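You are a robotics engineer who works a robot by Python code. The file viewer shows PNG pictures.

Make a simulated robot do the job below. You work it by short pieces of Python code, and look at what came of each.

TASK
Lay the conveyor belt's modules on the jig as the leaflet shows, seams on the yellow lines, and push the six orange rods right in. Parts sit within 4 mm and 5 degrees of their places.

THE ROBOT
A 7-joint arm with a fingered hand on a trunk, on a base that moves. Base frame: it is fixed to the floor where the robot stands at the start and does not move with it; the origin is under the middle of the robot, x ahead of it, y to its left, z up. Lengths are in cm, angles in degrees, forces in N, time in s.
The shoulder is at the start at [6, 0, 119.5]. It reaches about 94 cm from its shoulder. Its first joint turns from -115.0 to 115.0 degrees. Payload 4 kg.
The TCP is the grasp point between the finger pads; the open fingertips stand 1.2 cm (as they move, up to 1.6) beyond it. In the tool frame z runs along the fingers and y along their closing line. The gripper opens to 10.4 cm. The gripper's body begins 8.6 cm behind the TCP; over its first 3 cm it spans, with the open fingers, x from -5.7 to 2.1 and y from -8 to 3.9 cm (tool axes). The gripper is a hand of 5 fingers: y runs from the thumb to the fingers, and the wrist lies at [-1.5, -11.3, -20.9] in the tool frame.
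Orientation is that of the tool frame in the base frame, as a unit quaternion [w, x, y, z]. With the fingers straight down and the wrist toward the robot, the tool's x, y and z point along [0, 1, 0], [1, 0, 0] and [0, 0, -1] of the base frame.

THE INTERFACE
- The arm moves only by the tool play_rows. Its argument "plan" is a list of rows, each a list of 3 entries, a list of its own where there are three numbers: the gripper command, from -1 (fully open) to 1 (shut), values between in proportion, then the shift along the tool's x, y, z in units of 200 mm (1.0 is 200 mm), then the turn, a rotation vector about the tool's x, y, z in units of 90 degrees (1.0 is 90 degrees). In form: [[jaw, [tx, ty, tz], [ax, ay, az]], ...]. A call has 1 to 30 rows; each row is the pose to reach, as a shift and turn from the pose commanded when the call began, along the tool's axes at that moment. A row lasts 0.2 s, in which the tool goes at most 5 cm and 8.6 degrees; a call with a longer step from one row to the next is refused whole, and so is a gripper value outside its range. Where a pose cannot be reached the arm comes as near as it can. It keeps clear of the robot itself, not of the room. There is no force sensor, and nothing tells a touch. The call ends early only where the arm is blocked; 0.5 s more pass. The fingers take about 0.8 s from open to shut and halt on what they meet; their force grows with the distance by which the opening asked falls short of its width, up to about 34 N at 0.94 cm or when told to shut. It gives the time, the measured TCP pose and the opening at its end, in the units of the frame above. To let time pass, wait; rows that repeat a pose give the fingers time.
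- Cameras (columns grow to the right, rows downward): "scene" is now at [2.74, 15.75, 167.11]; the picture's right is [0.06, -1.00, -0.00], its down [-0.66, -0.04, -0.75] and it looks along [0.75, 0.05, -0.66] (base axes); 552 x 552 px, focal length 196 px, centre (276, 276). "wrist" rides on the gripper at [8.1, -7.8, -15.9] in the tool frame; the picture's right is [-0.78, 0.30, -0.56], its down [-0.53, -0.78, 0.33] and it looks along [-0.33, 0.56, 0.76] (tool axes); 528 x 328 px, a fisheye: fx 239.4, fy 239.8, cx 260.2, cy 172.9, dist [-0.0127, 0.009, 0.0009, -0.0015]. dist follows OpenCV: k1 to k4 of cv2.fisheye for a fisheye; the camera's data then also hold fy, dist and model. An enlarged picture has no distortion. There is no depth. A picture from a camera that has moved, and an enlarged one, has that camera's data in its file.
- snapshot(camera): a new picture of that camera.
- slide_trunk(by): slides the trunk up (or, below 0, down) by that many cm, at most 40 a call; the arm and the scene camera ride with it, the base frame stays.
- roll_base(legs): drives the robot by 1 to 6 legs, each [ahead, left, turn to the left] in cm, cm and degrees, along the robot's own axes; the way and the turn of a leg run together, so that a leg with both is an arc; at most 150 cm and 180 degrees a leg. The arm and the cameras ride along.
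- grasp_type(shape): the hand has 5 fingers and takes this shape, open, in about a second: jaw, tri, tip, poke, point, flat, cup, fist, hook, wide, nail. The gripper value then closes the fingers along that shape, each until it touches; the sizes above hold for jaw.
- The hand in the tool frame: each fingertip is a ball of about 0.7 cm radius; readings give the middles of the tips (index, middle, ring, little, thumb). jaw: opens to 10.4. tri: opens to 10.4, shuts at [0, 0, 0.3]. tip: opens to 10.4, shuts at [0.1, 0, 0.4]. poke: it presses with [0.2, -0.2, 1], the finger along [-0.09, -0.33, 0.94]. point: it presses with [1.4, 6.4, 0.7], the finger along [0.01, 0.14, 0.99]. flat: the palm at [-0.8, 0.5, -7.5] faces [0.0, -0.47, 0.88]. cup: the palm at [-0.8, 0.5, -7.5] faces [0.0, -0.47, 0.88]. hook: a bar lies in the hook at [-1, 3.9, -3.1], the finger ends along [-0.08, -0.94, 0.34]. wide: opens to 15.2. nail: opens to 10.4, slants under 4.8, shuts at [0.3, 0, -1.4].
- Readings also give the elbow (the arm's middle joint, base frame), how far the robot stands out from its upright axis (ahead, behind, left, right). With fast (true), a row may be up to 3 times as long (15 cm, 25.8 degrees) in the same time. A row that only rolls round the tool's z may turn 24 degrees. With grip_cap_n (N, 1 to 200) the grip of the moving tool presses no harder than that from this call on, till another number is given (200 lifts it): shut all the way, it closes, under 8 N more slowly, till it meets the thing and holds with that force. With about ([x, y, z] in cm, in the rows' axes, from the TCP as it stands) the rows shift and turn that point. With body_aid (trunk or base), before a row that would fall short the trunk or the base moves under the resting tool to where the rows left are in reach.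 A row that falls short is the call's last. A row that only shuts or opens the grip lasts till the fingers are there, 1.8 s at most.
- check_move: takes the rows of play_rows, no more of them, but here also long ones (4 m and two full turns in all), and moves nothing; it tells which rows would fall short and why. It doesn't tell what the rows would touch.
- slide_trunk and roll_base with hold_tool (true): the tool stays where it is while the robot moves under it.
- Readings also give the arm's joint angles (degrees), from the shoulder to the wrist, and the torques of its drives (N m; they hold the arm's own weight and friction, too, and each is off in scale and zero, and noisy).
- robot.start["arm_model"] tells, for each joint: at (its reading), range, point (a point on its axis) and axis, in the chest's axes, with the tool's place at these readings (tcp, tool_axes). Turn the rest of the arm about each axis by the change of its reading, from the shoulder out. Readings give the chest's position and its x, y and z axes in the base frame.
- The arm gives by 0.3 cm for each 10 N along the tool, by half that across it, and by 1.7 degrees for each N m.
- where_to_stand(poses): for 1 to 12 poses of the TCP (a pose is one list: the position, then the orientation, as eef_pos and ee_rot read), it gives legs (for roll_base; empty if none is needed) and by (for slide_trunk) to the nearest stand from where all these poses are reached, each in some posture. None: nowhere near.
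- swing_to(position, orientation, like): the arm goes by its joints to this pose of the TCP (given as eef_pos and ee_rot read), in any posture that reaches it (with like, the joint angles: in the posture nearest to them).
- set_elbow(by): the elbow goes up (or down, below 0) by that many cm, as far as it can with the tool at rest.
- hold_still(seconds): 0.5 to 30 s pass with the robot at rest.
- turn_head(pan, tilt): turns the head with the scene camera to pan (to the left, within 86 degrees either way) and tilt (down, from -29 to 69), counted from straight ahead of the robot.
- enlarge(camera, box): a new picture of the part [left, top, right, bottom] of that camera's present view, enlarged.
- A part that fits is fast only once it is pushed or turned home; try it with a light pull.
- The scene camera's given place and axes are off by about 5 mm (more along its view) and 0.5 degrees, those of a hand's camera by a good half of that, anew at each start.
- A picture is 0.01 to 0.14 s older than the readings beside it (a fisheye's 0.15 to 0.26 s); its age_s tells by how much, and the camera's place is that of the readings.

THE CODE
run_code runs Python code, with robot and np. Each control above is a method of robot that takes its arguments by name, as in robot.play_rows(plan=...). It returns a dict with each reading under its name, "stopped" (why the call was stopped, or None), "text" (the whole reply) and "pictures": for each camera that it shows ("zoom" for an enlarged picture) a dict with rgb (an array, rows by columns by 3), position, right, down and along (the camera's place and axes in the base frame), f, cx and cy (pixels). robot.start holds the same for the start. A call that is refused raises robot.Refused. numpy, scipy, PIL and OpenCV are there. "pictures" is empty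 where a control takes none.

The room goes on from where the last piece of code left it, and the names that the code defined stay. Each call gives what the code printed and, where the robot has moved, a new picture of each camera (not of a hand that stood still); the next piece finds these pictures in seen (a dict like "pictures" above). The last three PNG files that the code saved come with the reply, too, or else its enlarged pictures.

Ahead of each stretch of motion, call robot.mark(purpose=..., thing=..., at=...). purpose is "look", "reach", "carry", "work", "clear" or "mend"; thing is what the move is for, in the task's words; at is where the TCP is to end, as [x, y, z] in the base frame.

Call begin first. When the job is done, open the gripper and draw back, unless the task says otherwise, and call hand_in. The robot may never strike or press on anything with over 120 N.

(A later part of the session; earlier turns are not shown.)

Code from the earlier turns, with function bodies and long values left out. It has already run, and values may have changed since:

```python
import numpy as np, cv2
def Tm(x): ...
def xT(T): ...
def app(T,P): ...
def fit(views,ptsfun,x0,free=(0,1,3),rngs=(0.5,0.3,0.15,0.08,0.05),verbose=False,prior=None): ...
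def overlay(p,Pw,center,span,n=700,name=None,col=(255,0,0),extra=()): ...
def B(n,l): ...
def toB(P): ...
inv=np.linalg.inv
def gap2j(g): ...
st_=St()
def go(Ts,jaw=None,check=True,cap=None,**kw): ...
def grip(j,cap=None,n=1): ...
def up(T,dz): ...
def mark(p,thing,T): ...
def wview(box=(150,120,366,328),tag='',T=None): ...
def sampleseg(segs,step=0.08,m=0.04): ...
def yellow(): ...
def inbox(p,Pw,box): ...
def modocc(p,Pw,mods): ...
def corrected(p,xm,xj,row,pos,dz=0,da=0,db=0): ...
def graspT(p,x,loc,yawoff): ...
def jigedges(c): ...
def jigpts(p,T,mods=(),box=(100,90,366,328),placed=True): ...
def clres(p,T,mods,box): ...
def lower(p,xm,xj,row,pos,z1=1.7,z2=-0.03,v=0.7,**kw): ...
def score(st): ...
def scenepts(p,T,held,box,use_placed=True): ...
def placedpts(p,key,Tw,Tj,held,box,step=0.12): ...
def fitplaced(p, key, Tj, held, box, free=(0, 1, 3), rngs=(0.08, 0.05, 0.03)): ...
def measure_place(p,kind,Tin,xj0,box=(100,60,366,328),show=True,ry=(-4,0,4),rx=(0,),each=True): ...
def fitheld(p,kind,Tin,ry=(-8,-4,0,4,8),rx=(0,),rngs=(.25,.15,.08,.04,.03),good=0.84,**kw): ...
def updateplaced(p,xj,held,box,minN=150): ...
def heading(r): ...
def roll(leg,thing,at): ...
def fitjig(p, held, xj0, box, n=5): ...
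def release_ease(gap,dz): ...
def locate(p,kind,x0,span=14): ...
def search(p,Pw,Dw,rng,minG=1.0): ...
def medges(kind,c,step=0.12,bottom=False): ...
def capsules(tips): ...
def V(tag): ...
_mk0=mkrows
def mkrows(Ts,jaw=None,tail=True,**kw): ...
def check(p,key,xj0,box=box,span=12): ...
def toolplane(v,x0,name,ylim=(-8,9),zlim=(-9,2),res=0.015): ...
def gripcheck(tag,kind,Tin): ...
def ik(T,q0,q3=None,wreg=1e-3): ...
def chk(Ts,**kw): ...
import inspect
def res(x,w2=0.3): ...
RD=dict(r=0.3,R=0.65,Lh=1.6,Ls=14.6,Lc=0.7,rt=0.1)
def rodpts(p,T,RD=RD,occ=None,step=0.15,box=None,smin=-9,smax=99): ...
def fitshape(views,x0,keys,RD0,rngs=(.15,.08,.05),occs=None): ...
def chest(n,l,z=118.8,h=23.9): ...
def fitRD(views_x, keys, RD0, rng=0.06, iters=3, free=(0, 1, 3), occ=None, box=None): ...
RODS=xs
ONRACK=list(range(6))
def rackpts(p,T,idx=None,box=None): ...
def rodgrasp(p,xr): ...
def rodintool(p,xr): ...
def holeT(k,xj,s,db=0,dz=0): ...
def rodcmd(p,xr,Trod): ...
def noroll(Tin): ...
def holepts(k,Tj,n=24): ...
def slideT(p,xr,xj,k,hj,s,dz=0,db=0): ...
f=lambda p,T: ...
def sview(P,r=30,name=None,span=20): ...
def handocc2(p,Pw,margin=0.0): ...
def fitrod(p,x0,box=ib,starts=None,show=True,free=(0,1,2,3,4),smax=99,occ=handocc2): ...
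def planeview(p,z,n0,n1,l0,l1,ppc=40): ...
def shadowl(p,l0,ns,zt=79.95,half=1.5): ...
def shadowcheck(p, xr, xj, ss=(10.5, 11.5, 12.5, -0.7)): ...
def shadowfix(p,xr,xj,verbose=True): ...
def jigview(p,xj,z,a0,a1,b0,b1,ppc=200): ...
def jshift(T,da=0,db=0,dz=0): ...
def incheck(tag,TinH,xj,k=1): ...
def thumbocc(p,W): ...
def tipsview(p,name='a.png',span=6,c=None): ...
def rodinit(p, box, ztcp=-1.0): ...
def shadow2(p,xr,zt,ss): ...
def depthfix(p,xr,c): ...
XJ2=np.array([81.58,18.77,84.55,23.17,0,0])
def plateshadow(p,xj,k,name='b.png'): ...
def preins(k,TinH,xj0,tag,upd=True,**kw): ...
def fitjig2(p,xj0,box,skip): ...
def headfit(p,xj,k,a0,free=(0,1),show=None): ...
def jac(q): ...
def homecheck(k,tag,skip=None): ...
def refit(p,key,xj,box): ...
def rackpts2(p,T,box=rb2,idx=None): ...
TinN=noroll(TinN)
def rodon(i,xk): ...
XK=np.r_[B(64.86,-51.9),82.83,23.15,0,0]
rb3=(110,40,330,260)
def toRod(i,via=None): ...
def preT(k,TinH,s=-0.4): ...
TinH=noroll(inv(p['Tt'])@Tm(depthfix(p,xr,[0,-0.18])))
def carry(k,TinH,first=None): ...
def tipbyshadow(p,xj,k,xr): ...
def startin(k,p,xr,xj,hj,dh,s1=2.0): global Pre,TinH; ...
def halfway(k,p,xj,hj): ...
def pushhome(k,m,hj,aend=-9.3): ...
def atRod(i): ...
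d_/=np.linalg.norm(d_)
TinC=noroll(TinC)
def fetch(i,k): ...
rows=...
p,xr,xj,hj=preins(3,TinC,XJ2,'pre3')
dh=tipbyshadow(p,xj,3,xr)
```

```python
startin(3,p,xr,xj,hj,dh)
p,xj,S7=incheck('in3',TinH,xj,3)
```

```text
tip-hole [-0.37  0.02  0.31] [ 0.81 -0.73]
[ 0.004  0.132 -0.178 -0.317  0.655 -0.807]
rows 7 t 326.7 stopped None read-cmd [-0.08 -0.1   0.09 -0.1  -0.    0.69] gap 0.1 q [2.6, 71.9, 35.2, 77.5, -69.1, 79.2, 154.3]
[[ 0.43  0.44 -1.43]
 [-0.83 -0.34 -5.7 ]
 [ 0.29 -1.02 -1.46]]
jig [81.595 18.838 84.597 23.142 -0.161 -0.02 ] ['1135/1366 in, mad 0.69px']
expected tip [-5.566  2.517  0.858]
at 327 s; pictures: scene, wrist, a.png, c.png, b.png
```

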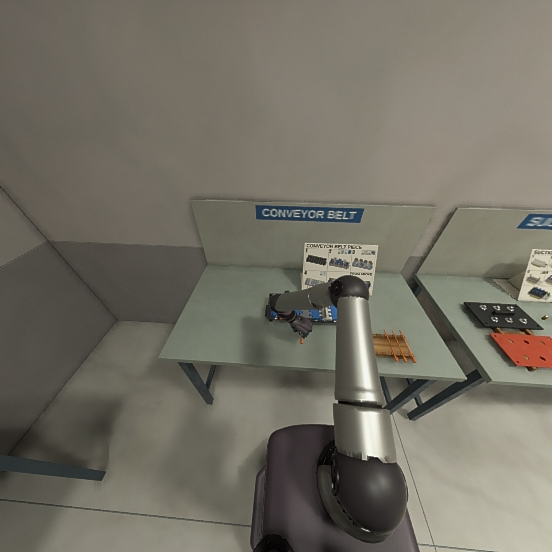

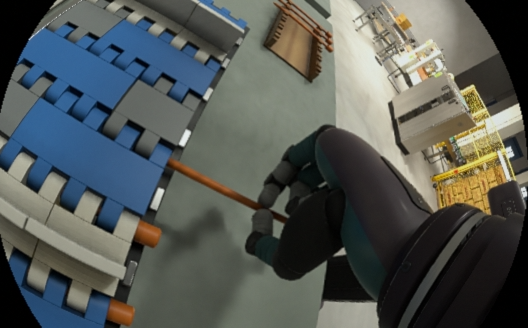

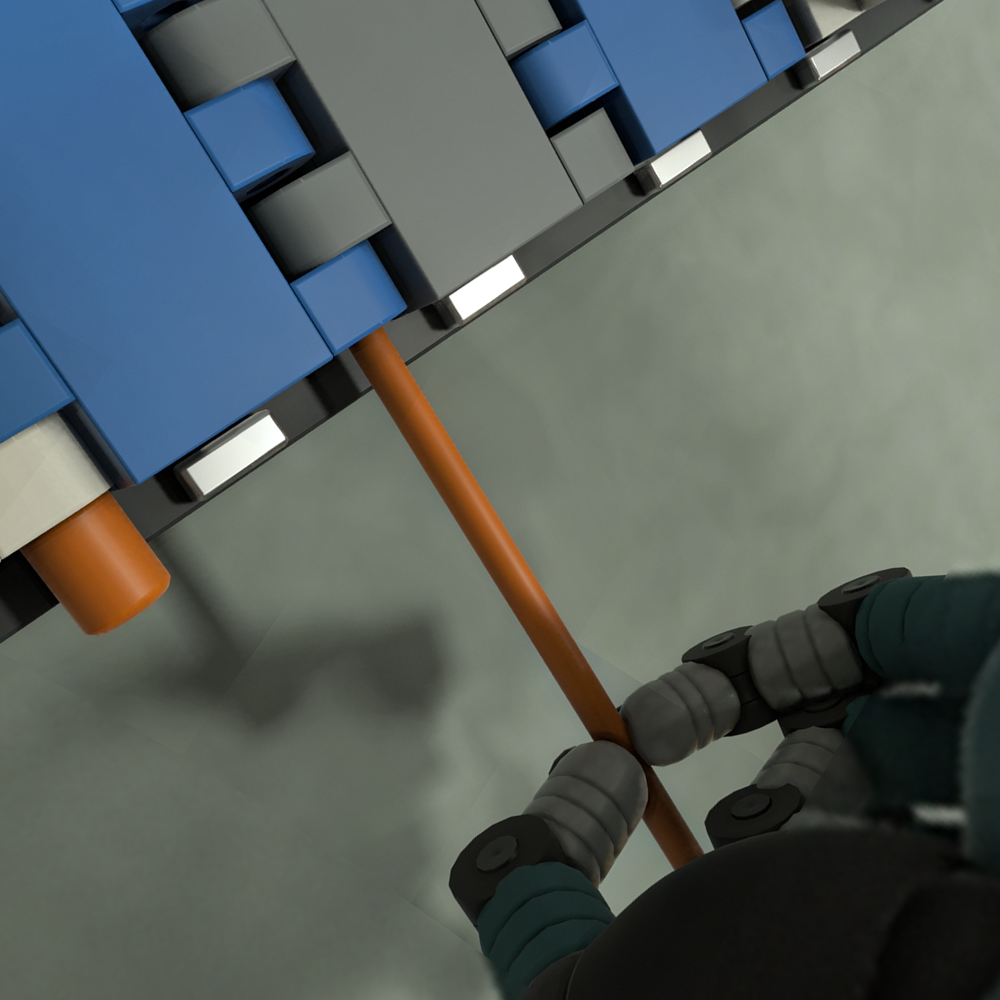

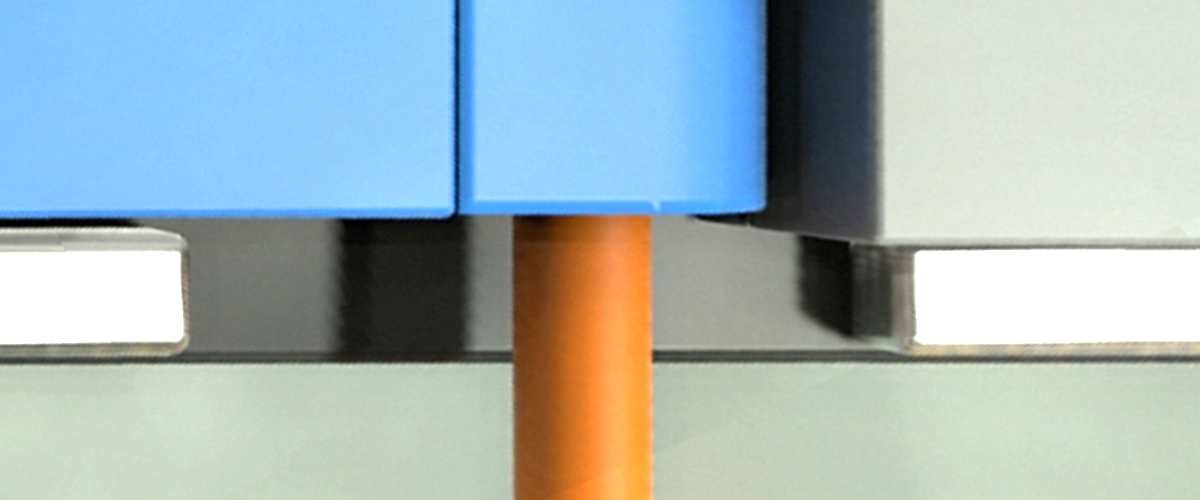

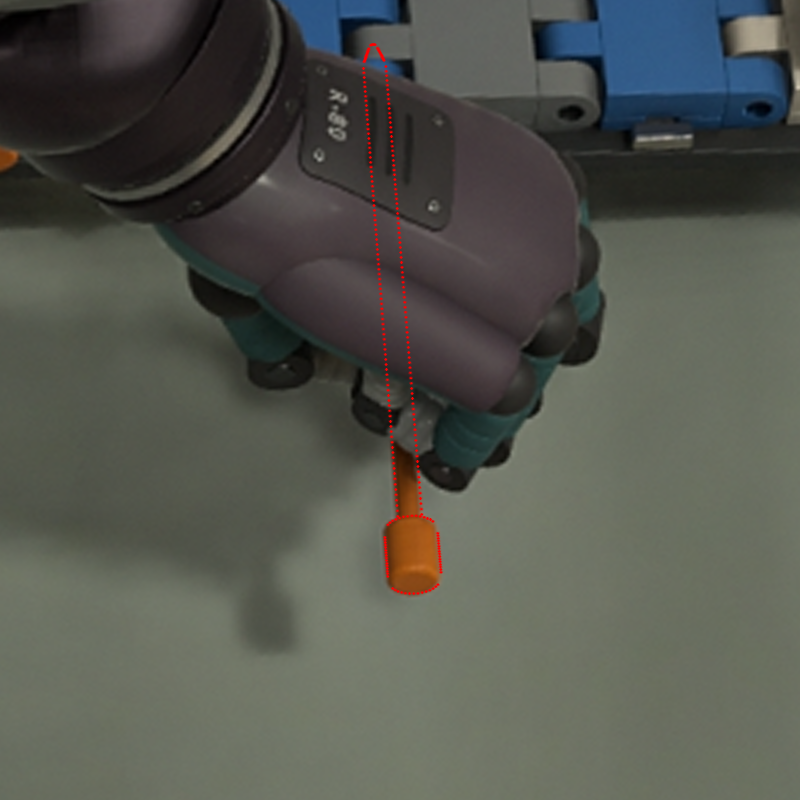

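```python
p,xj,m=halfway(3,p,xj,hj)
```

```text
grip point [-15.46   2.47   0.84]
rows 5 t 328.2 stopped None read-cmd [-0.18 -0.08 -0.11 -0.11  0.11  0.69] gap 0.1 q [-0.2, 76.7, 33.7, 62.6, -67.7, 82.0, 145.0]
rows 1 t 329.6 stopped None read-cmd [-0.15 -0.08 -0.1  -0.1  -0.    0.69] gap 2.17 q [-0.2, 76.7, 33.7, 62.6, -67.8, 81.9, 145.1]
tips [[0.3, 1.77, -1.43], [-0.84, -0.39, -4.81], [-2.52, -0.62, -5.65], [-3.55, -0.74, -6.45], [0.1, -1.84, -1.47]]
rows 5 t 331.1 stopped None read-cmd [-0.07 -0.06 -0.08  0.05 -0.21  0.57] gap 2.17 q [2.9, 71.3, 35.0, 81.6, -69.6, 77.7, 157.5]
rows 1 t 332.9 stopped None read-cmd [-0.08 -0.07 -0.08  0.03 -0.1   0.69] gap 0.28 q [2.9, 71.4, 35.0, 81.6, -69.5, 77.8, 157.4]
tips [[0.44, 0.9, -1.28], [-0.88, -0.33, -4.67], [-2.51, -0.74, -5.54], [-3.59, -0.83, -6.12], [0.3, -0.87, -1.5]]
jig [81.564 18.873 84.547 23.129 -0.304  0.023] ['842/1035 in, mad 0.69px']
[[-17.33   1.44   0.52]
 [-17.28   3.21   0.74]]
at 333 s; pictures: scene, wrist, a.png
```

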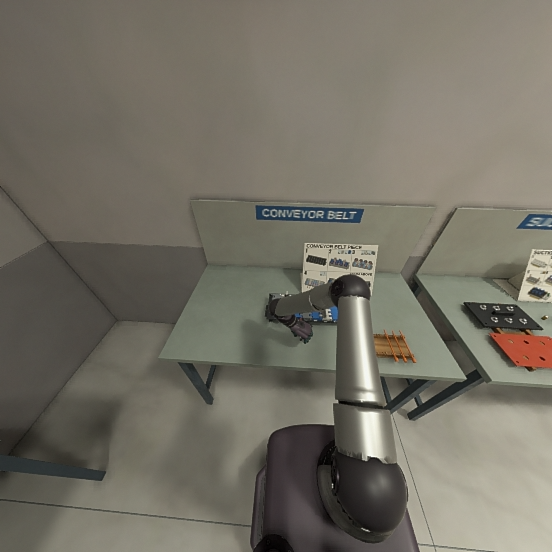

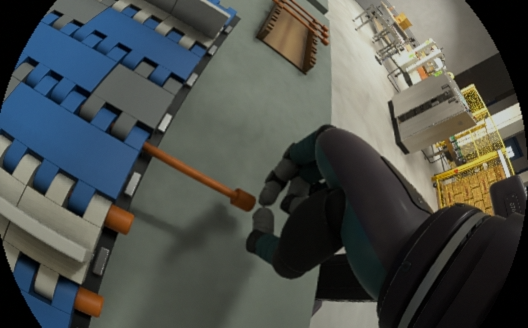

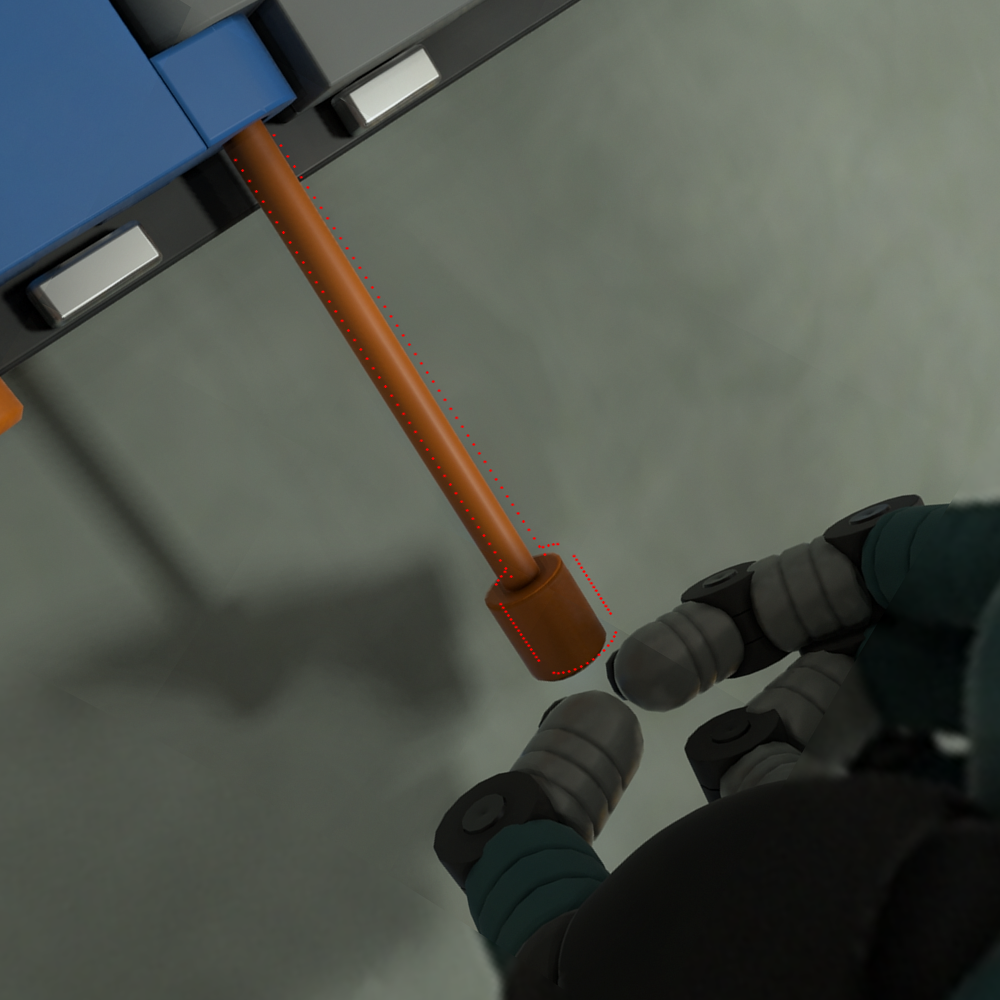

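```python
PCN=np.array([0.36,-0.12,-1.42]);m=app(inv(Tm(xj))@p['Tt'],PCN);print(m)
p,xj=pushhome(3,m,hj,aend=-9.25)
```

```text
[-17.299   2.462   0.657]
rows 9 t 334.8 stopped None read-cmd [-0.18 -0.03 -0.03  0.03 -0.1   0.69] gap 0.28 q [-0.4, 78.1, 34.4, 60.8, -68.6, 82.5, 144.6]
[[0.44, 0.9, -1.39], [0.23, -0.91, -1.44]]
jig [81.631 18.86  84.573 23.183 -0.366  0.03 ] ['737/872 in, mad 0.59px']
   (4, 'Lb') [ 0.01 -0.05  0.   -0.05] ['401/477 in, mad 0.77px']
   (4, 'Sf') [-0.01 -0.07  0.   -0.19] ['216/263 in, mad 0.62px']
   (3, 'Lf') [ 0.1  -0.    0.    0.59] ['469/532 in, mad 0.61px']
   (3, 'Sb') [0.04 0.02 0.   0.52] ['141/154 in, mad 0.40px']
tips in jig [[-9.36, 1.64, 0.89], [-9.39, 3.46, 0.94]]
at 335 s; pictures: scene, wrist, a.png
```

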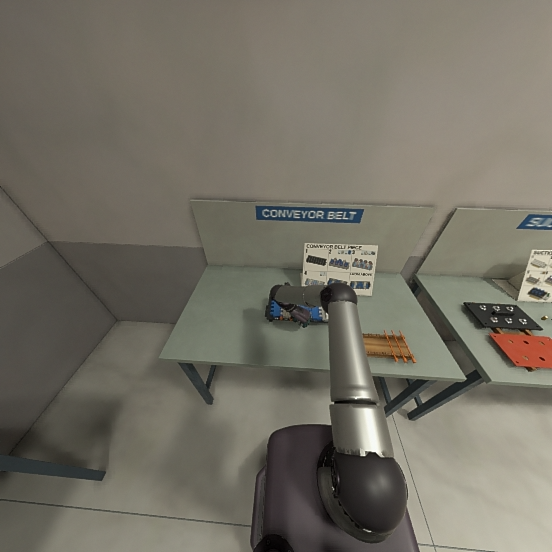

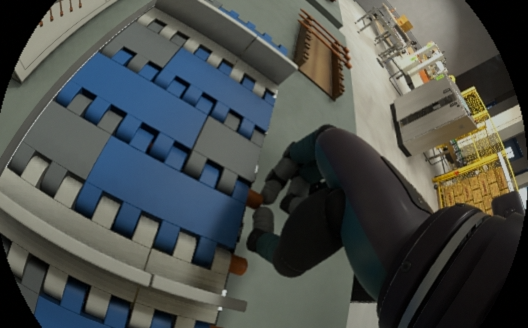

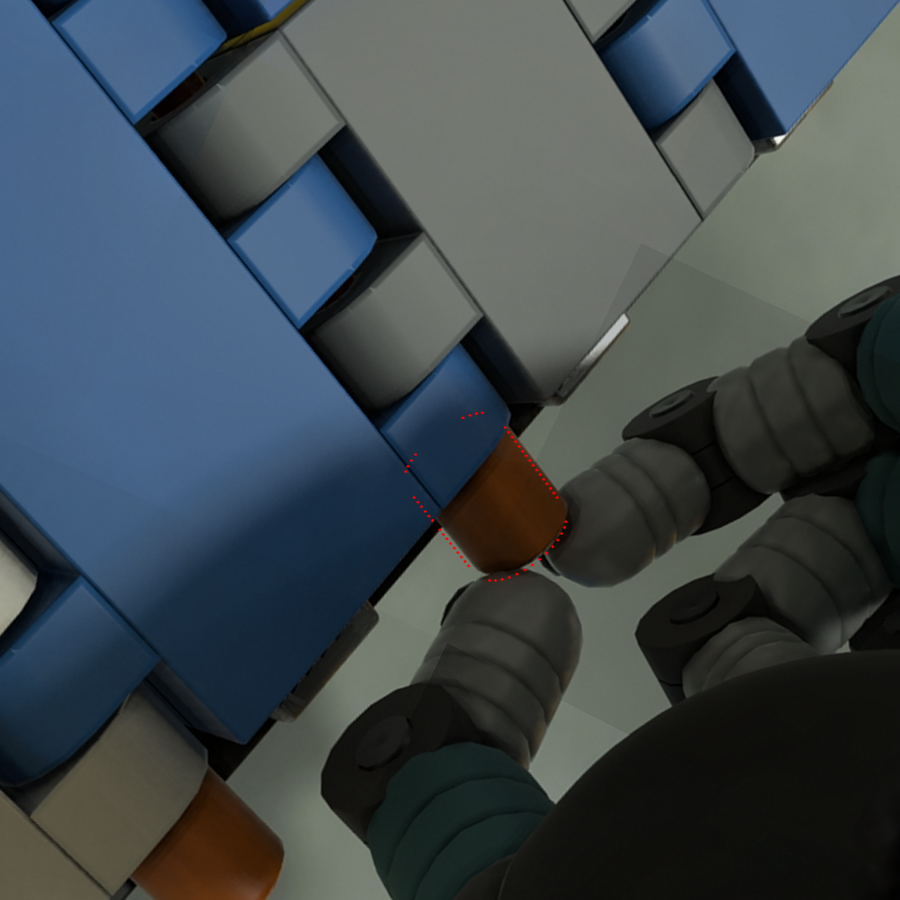

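```python
RODS[3][:2]+=B(0,-0.14)-B(0,0)
def toRod(i,via=None):
    Tg=rodon(i,XK)@inv(TinN);mark('reach','orange rod',Tg)
    go(([] if via is None else via)+[up(Tg,3.0),Tg],jaw=gap2j(1.4),v=4,blend=1.2,vend=0.25,acc=1.0)
    return atRod(i)
p,xr,e=toRod(3,[jshift(st_.T,-2.5,0,0.4),jshift(st_.T,-5,-6,0.9)])
```

```text
rows 19 t 338.7 stopped None read-cmd [ 0.19 -0.18 -0.05  0.11  0.02  0.38] gap 1.31 q [41.3, 70.4, 20.8, 79.3, -84.9, 51.0, 130.0]
[[0.22, 1.29, -1.39], [0.23, -1.49, -1.56]] cam-cmd [0.31 0.11 0.01]
[ 64.912 -51.959  82.979] [22.989  0.118  0.761] ['500/580 in, mad 0.25px']
neck x -4.51 | at TCP y -0.14 z -1.30 | yaw -6.56 pitch(+tip down) 0.15 | tip [10.09 -1.3  -1.28] ['130/130 in, mad 0.22px']
off [-0.04 -0.05 -0.15]
at 339 s; pictures: scene, wrist, a.png
```

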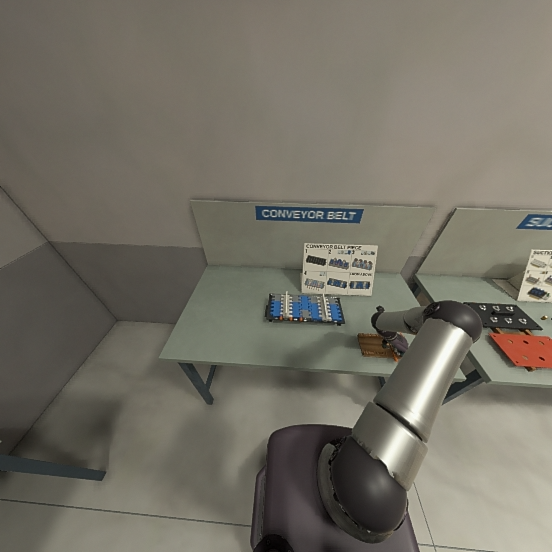

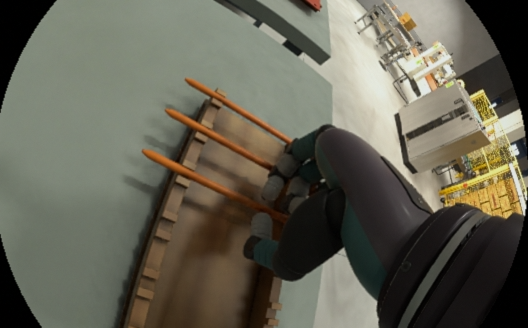

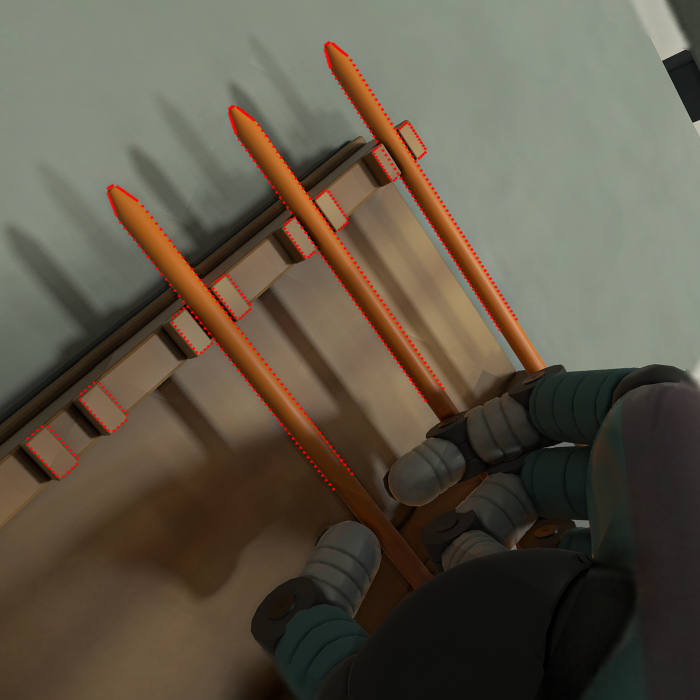

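```python
def atRod2(p,i):
    x0=XK.copy();x0[4:]=[-0.15,0.2]
    x1,st=fit([p],lambda p,T:rackpts2(p,T,rb3),x0,free=(0,1,2,3),rngs=(.3,.15,.08,.05));print(toB(x1[:3]),x1[3:],st)
    x2,st=fit([p],lambda p,T:rackpts2(p,T,rb3,idx=None) if False else (lambda P,D:(P[P[:,2]>0.099][abs(P[P[:,2]>0.099][:,2]-0.1)<1e-6],D[P[:,2]>0.099][abs(P[P[:,2]>0.099][:,2]-0.1)<1e-6]))(*rackpts2(p,T,rb3)),x1,free=(0,1,2,3),rngs=(.08,.05));print('cleats only',toB(x2[:3]),x2[3:],st)
    for x_ in(x1,x2):
        xr=xT(rodon(i,x_));xr,st=fit([p],lambda p,T:rodpts(p,T,dict(RD,r=.294),occ=handocc2,box=rb3),xr,free=(0,1,3),rngs=(.15,.1,.05));print(rodintool(p,xr),st)
atRod2(p,3)
atRod2(V('at rod3'),2) if False else None
```

```text
[ 64.886 -52.035  82.808] [23.18 -0.15  0.2 ] ['501/589 in, mad 0.35px']
cleats only [ 64.9   -51.974  82.843] [23.037 -0.15   0.2  ] ['132/166 in, mad 0.87px']
neck x -4.49 | at TCP y -0.06 z -1.14 | yaw -6.69 pitch(+tip down) -0.12 | tip [10.1  -1.25 -1.16] ['130/130 in, mad 0.18px']
neck x -4.49 | at TCP y -0.08 z -1.18 | yaw -6.69 pitch(+tip down) -0.12 | tip [10.1  -1.27 -1.2 ] ['130/130 in, mad 0.18px']
at 339 s; pictures: none, as the robot has not moved
```

```python
def preT(k,TinH,s=-0.4): return holeT(k,XJ2,s-0.08,dz=0.02)@inv(TinH)
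fetch(3,4)
p,xr,xj,hj=preins(4,TinC,XJ2,'pre4');dh=tipbyshadow(p,xj,4,xr)
```

```text
rows 1 t 340.8 stopped None read-cmd [ 0.07 -0.08 -0.13  0.21  0.15  0.27] gap 0.12 q [41.3, 70.4, 20.8, 79.4, -84.8, 50.9, 130.0]
tips [[0.34, 0.62, -1.41], [-0.8, -0.29, -5.69], [-2.5, -0.58, -6.36], [-3.59, -0.65, -6.92], [0.33, -0.99, -1.5]]
rows 19 t 345.4 stopped None read-cmd [-0.09 -0.01  0.01  0.35  0.19  0.57] gap 0.08 q [8.9, 68.2, 33.8, 87.6, -72.6, 73.5, 156.5]
[[0.34, 0.62, -1.41], [0.33, -0.99, -1.5]]
rod neck x -4.41 | at TCP y -0.09 z -1.25 | yaw -6.66 pitch(+tip down) -2.54 | tip [10.17 -1.28 -1.71] ['244/244 in, mad 0.08px']
jig [81.617 18.858 84.594 22.865  0.121  0.114] ['620/880 in, mad 0.87px']
   (5, 'Lf') [-0.1  -0.05  0.   -0.09] ['388/456 in, mad 0.78px']
   (5, 'Sb') [-0.1   0.04  0.    0.32] ['82/84 in, mad 0.28px']
   (4, 'Lb') [ 0.01 -0.01  0.    0.07] ['165/182 in, mad 0.55px']
   (4, 'Sf') [ 0.02 -0.06  0.    0.01] ['250/298 in, mad 0.60px']
hole [-7.43 -2.56  0.8 ] tip-hole [-0.55  0.16  0.49] rod yaw,pitch [ 1.72 -2.06]
table shadow [[0.6, -0.71, 81.05], [1.2, -0.84, 46.85], [1.8, -0.26, 9.83], [9.5, 0.18, 60.89], [10.5, 0.16, 62.95], [11.5, 0.13, 64.24], [12.5, 0.13, 63.46]]
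camera in jig [-9.33  4.35 15.57] view slope 0.464 light slope 0.497
plate shadow rows 79 sd 0.003 tip b -2.47 z 1.15 (fit z 1.29)
at 345 s; pictures: scene, wrist, a.png, b.png
```

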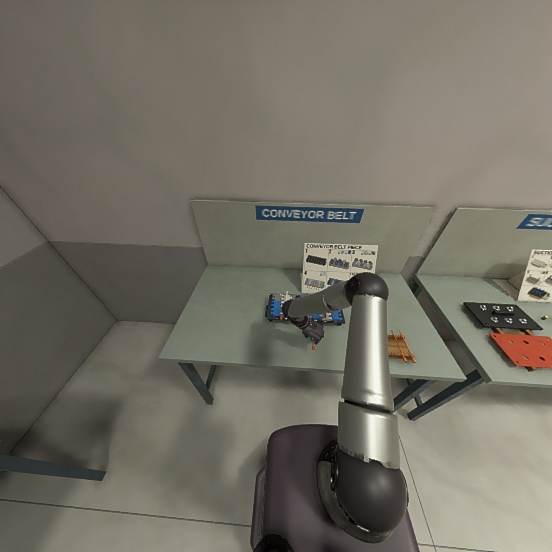

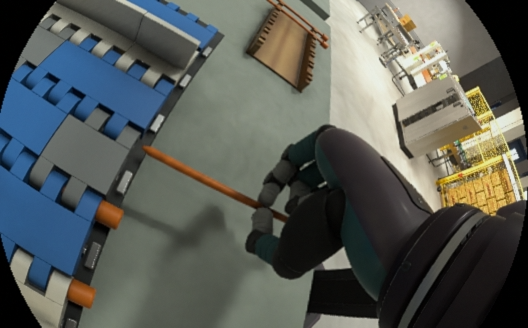

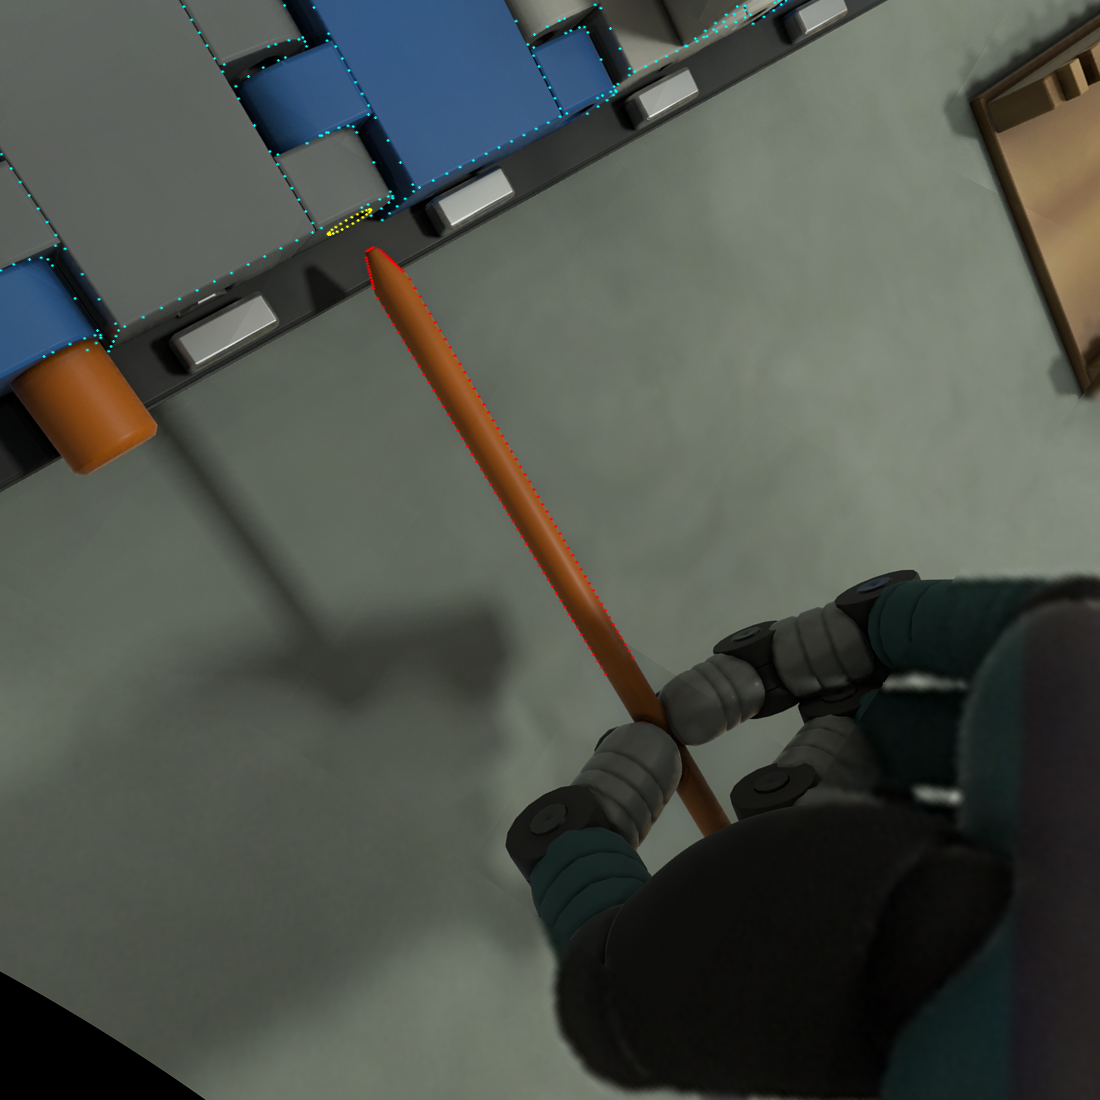

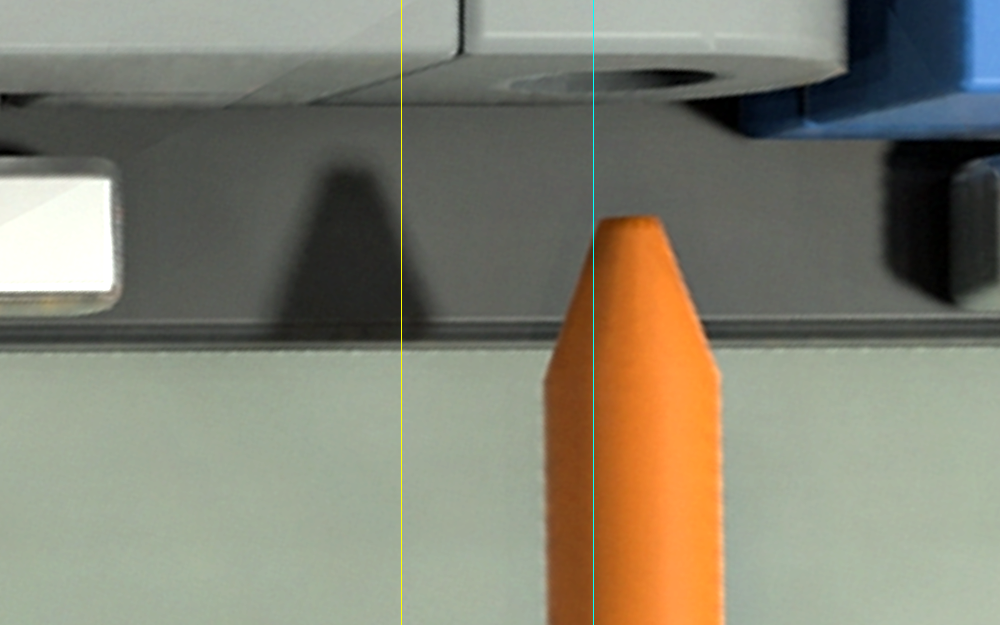

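```python
startin(4,p,xr,xj,hj,dh)
p,xj,S7=incheck('in4',TinH,xj,4)
```

```text
tip-hole [-0.54  0.09  0.35] [ 1.72 -2.06]
[ 0.011  0.232  0.019 -1.072  1.768 -1.739]
rows 9 t 347.5 stopped None read-cmd [-0.04 -0.14 -0.04 -0.2  -0.09  0.25] gap 0.08 q [7.2, 71.1, 33.4, 79.1, -69.5, 77.4, 151.4]
[[ 0.34  0.62 -1.41]
 [-0.8  -0.29 -5.69]
 [ 0.33 -0.99 -1.5 ]]
jig [81.617 18.9   84.515 22.881  0.071 -0.028] ['823/1073 in, mad 0.76px']
expected tip [-5.517 -2.746  0.862]
at 347 s; pictures: scene, wrist, a.png, c.png, b.png
```

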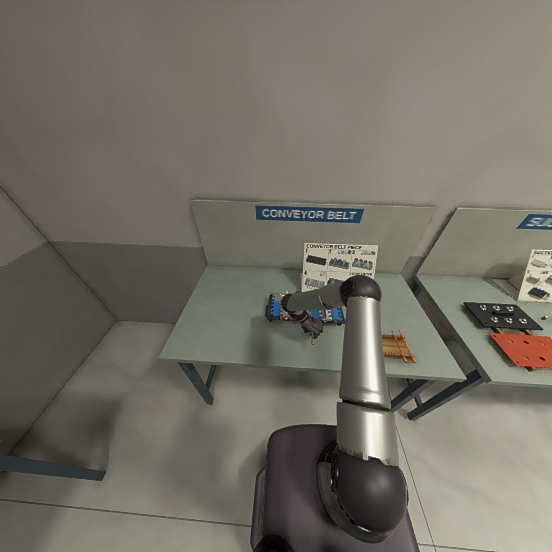

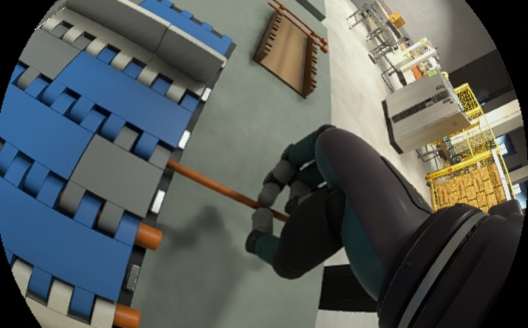

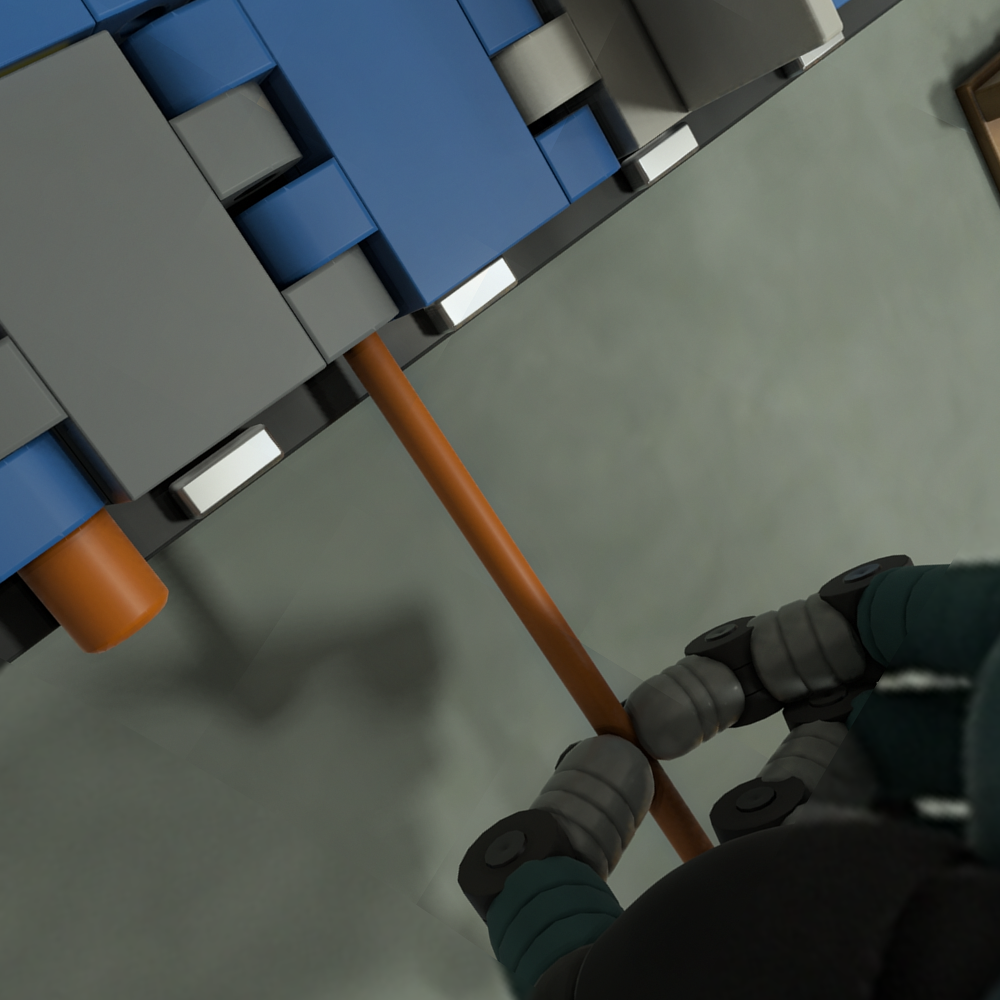

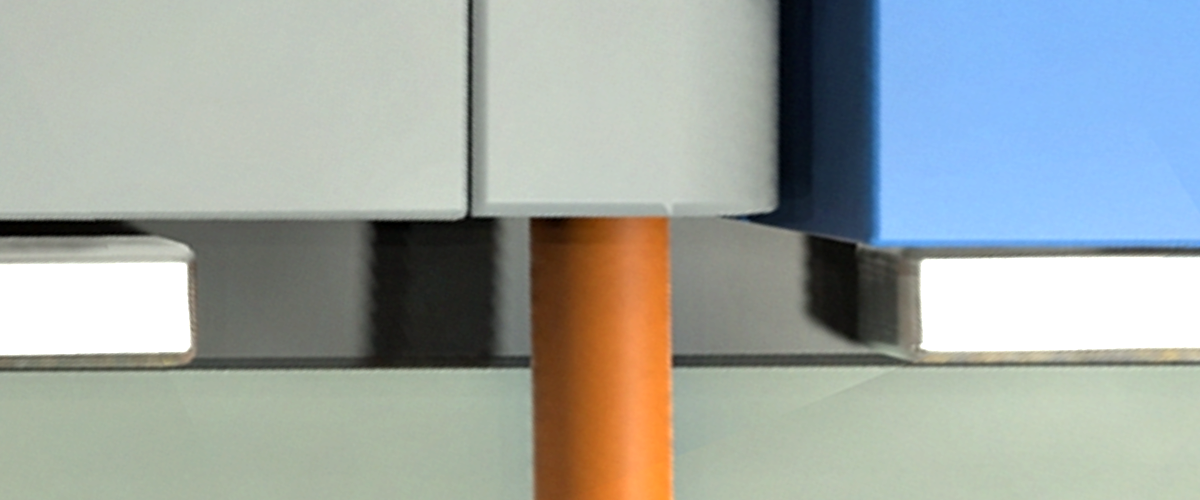

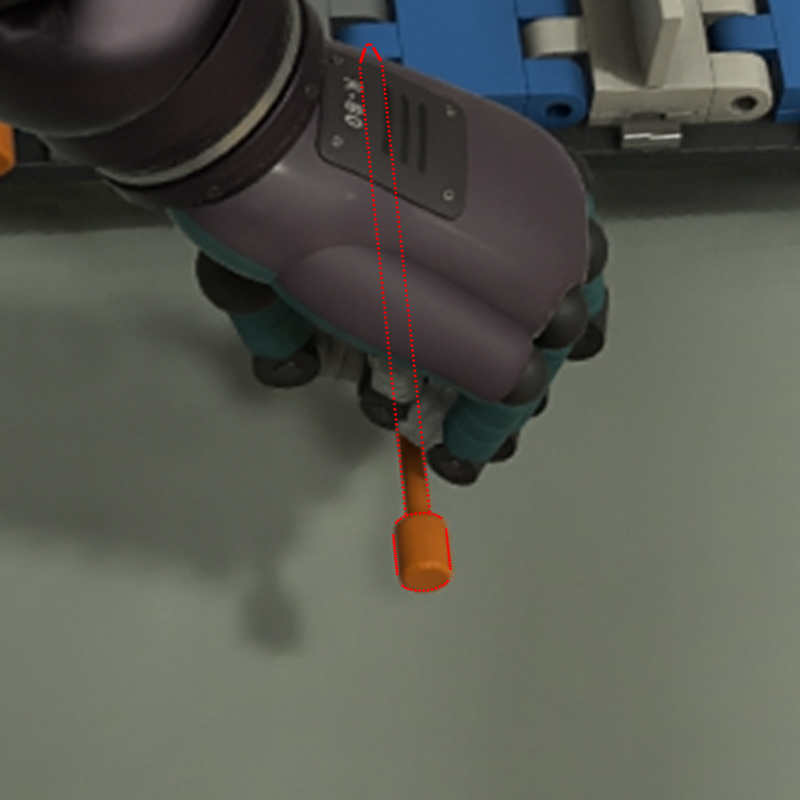

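```python
p,xj,m=halfway(4,p,xj,hj);m=app(inv(Tm(xj))@p['Tt'],PCN);print(m)
```

```text
grip point [-15.41  -2.69   0.86]
rows 5 t 348.9 stopped None read-cmd [-0.   -0.15  0.09 -0.11  0.04  0.24] gap 0.08 q [4.8, 76.1, 33.4, 64.3, -68.8, 81.2, 142.6]
rows 1 t 350.4 stopped None read-cmd [ 0.01 -0.17  0.05 -0.09 -0.07  0.24] gap 2.12 q [4.8, 76.1, 33.4, 64.4, -68.8, 81.1, 142.7]
tips [[0.25, 1.75, -1.3], [-0.88, -0.43, -4.8], [-2.52, -0.75, -5.58], [-3.61, -0.81, -6.28], [0.12, -1.85, -1.51]]
rows 5 t 351.9 stopped None read-cmd [-0.05 -0.16 -0.21 -0.06 -0.3   0.25] gap 2.12 q [7.5, 70.5, 33.1, 83.1, -70.1, 75.9, 154.5]
rows 1 t 354.0 stopped None read-cmd [-0.06 -0.17 -0.2  -0.09 -0.07  0.13] gap 0.27 q [7.5, 70.5, 33.1, 83.1, -70.0, 76.0, 154.5]
tips [[0.37, 0.78, -1.4], [-0.88, -0.43, -4.8], [-2.52, -0.75, -5.58], [-3.66, -0.81, -6.28], [0.19, -0.98, -1.63]]
jig [81.549 18.79  84.558 22.681 -0.016 -0.022] ['671/924 in, mad 0.82px']
[[-17.34  -3.41   0.53]
 [-17.3   -1.64   0.75]]
[-17.241  -2.513   0.545]
at 354 s; pictures: scene, wrist, a.png
```

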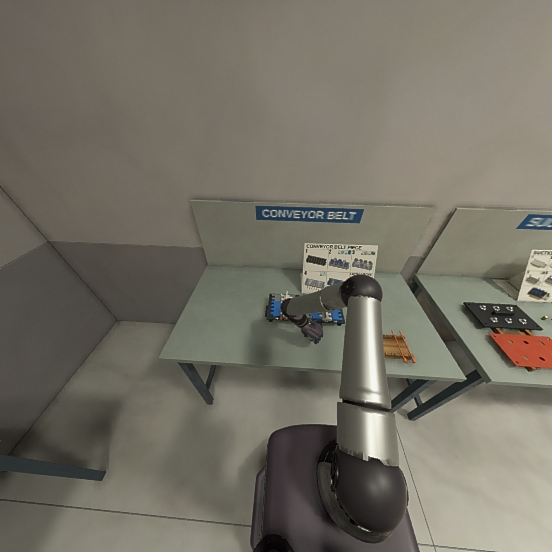

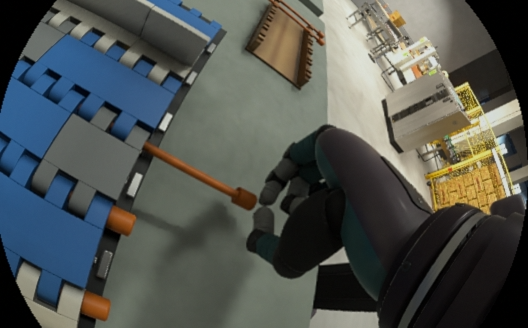

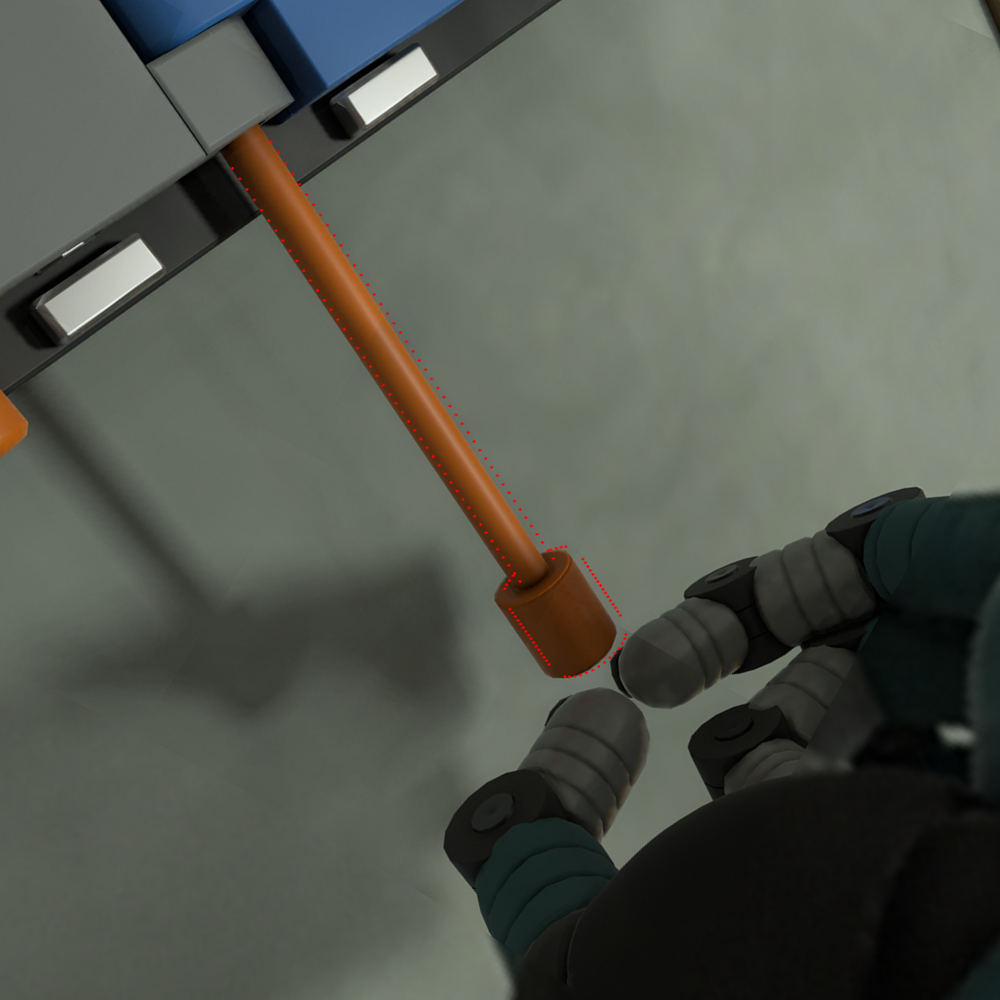

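```python
p,xj=pushhome(4,m,hj,aend=-9.25)
```

```text
rows 9 t 356.1 stopped None read-cmd [-0.11 -0.08  0.03 -0.09 -0.07  0.24] gap 0.24 q [4.7, 77.1, 33.8, 62.8, -69.4, 81.5, 142.1]
[[0.34, 0.94, -1.28], [0.22, -0.88, -1.54]]
jig [81.603 18.881 84.597 22.89   0.036  0.048] ['449/562 in, mad 0.67px']
   (5, 'Lf') [-0.02 -0.07  0.    0.12] ['416/491 in, mad 0.80px']
   (5, 'Sb') [-0.08  0.    0.   -0.1 ] ['223/239 in, mad 0.60px']
   (4, 'Lb') [ 0.02 -0.02  0.   -0.12] ['353/411 in, mad 0.67px']
   (4, 'Sf') [ 0.07 -0.06  0.    0.69] ['240/294 in, mad 0.78px']
tips in jig [[-9.5, -3.47, 0.89], [-9.39, -1.65, 1.13]]
at 356 s; pictures: scene, wrist, a.png
```

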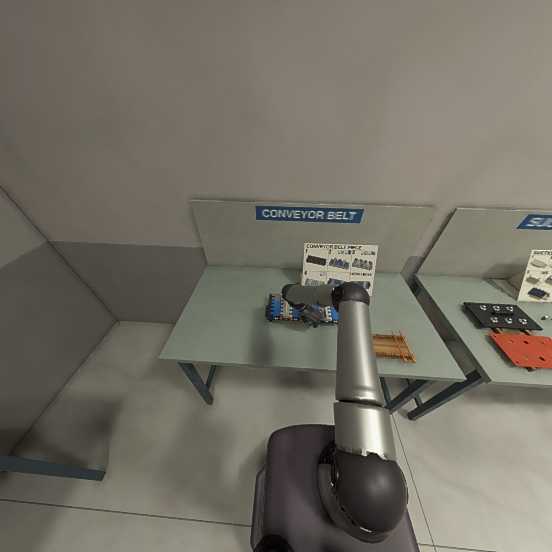

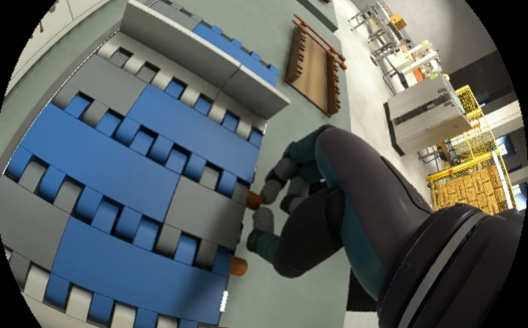

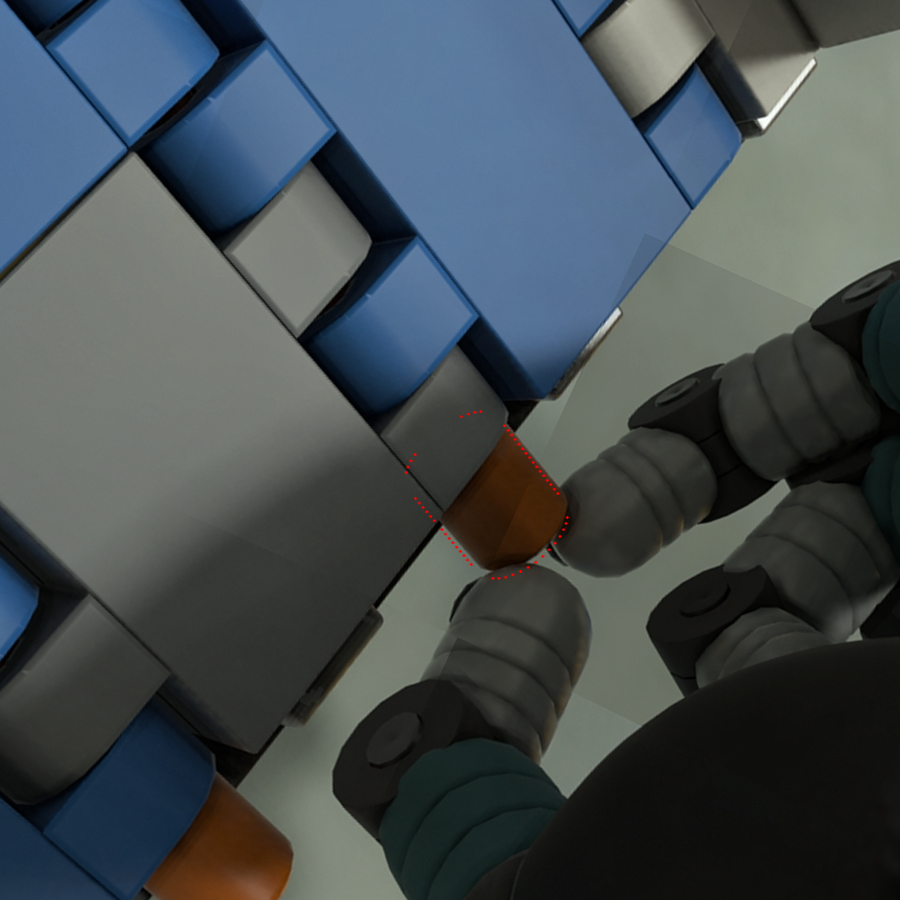

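```python
p,xr,e=toRod(4,[jshift(st_.T,-2.5,0,0.4),jshift(st_.T,-5,-6,0.9)]);atRod2(p,4)
```

```text
rows 18 t 360.0 stopped None read-cmd [ 0.22 -0.07 -0.01  0.11  0.02  0.37] gap 1.33 q [44.2, 71.9, 20.9, 74.8, -84.1, 49.7, 124.4]
[[0.26, 1.35, -1.39], [0.18, -1.46, -1.49]] cam-cmd [ 0.22  0.02 -0.07]
[ 64.93  -52.     83.301] [23.116  0.014  1.186] ['327/410 in, mad 0.31px']
neck x -4.50 | at TCP y -0.06 z -1.51 | yaw -6.59 pitch(+tip down) 0.04 | tip [10.1  -1.23 -1.5 ] ['130/130 in, mad 0.26px']
off [-0.03  0.02 -0.36]
[ 64.919 -52.083  83.024] [23.207 -0.15   0.2  ] ['325/410 in, mad 0.43px']
cleats only [ 64.918 -52.041  83.014] [23.147 -0.15   0.2  ] ['98/134 in, mad 0.88px']
neck x -4.47 | at TCP y 0.03 z -1.32 | yaw -6.68 pitch(+tip down) -0.12 | tip [10.12 -1.16 -1.34] ['130/130 in, mad 0.17px']
neck x -4.47 | at TCP y 0.03 z -1.31 | yaw -6.68 pitch(+tip down) -0.12 | tip [10.12 -1.15 -1.33] ['130/130 in, mad 0.20px']
at 360 s; pictures: scene, wrist, a.png
```

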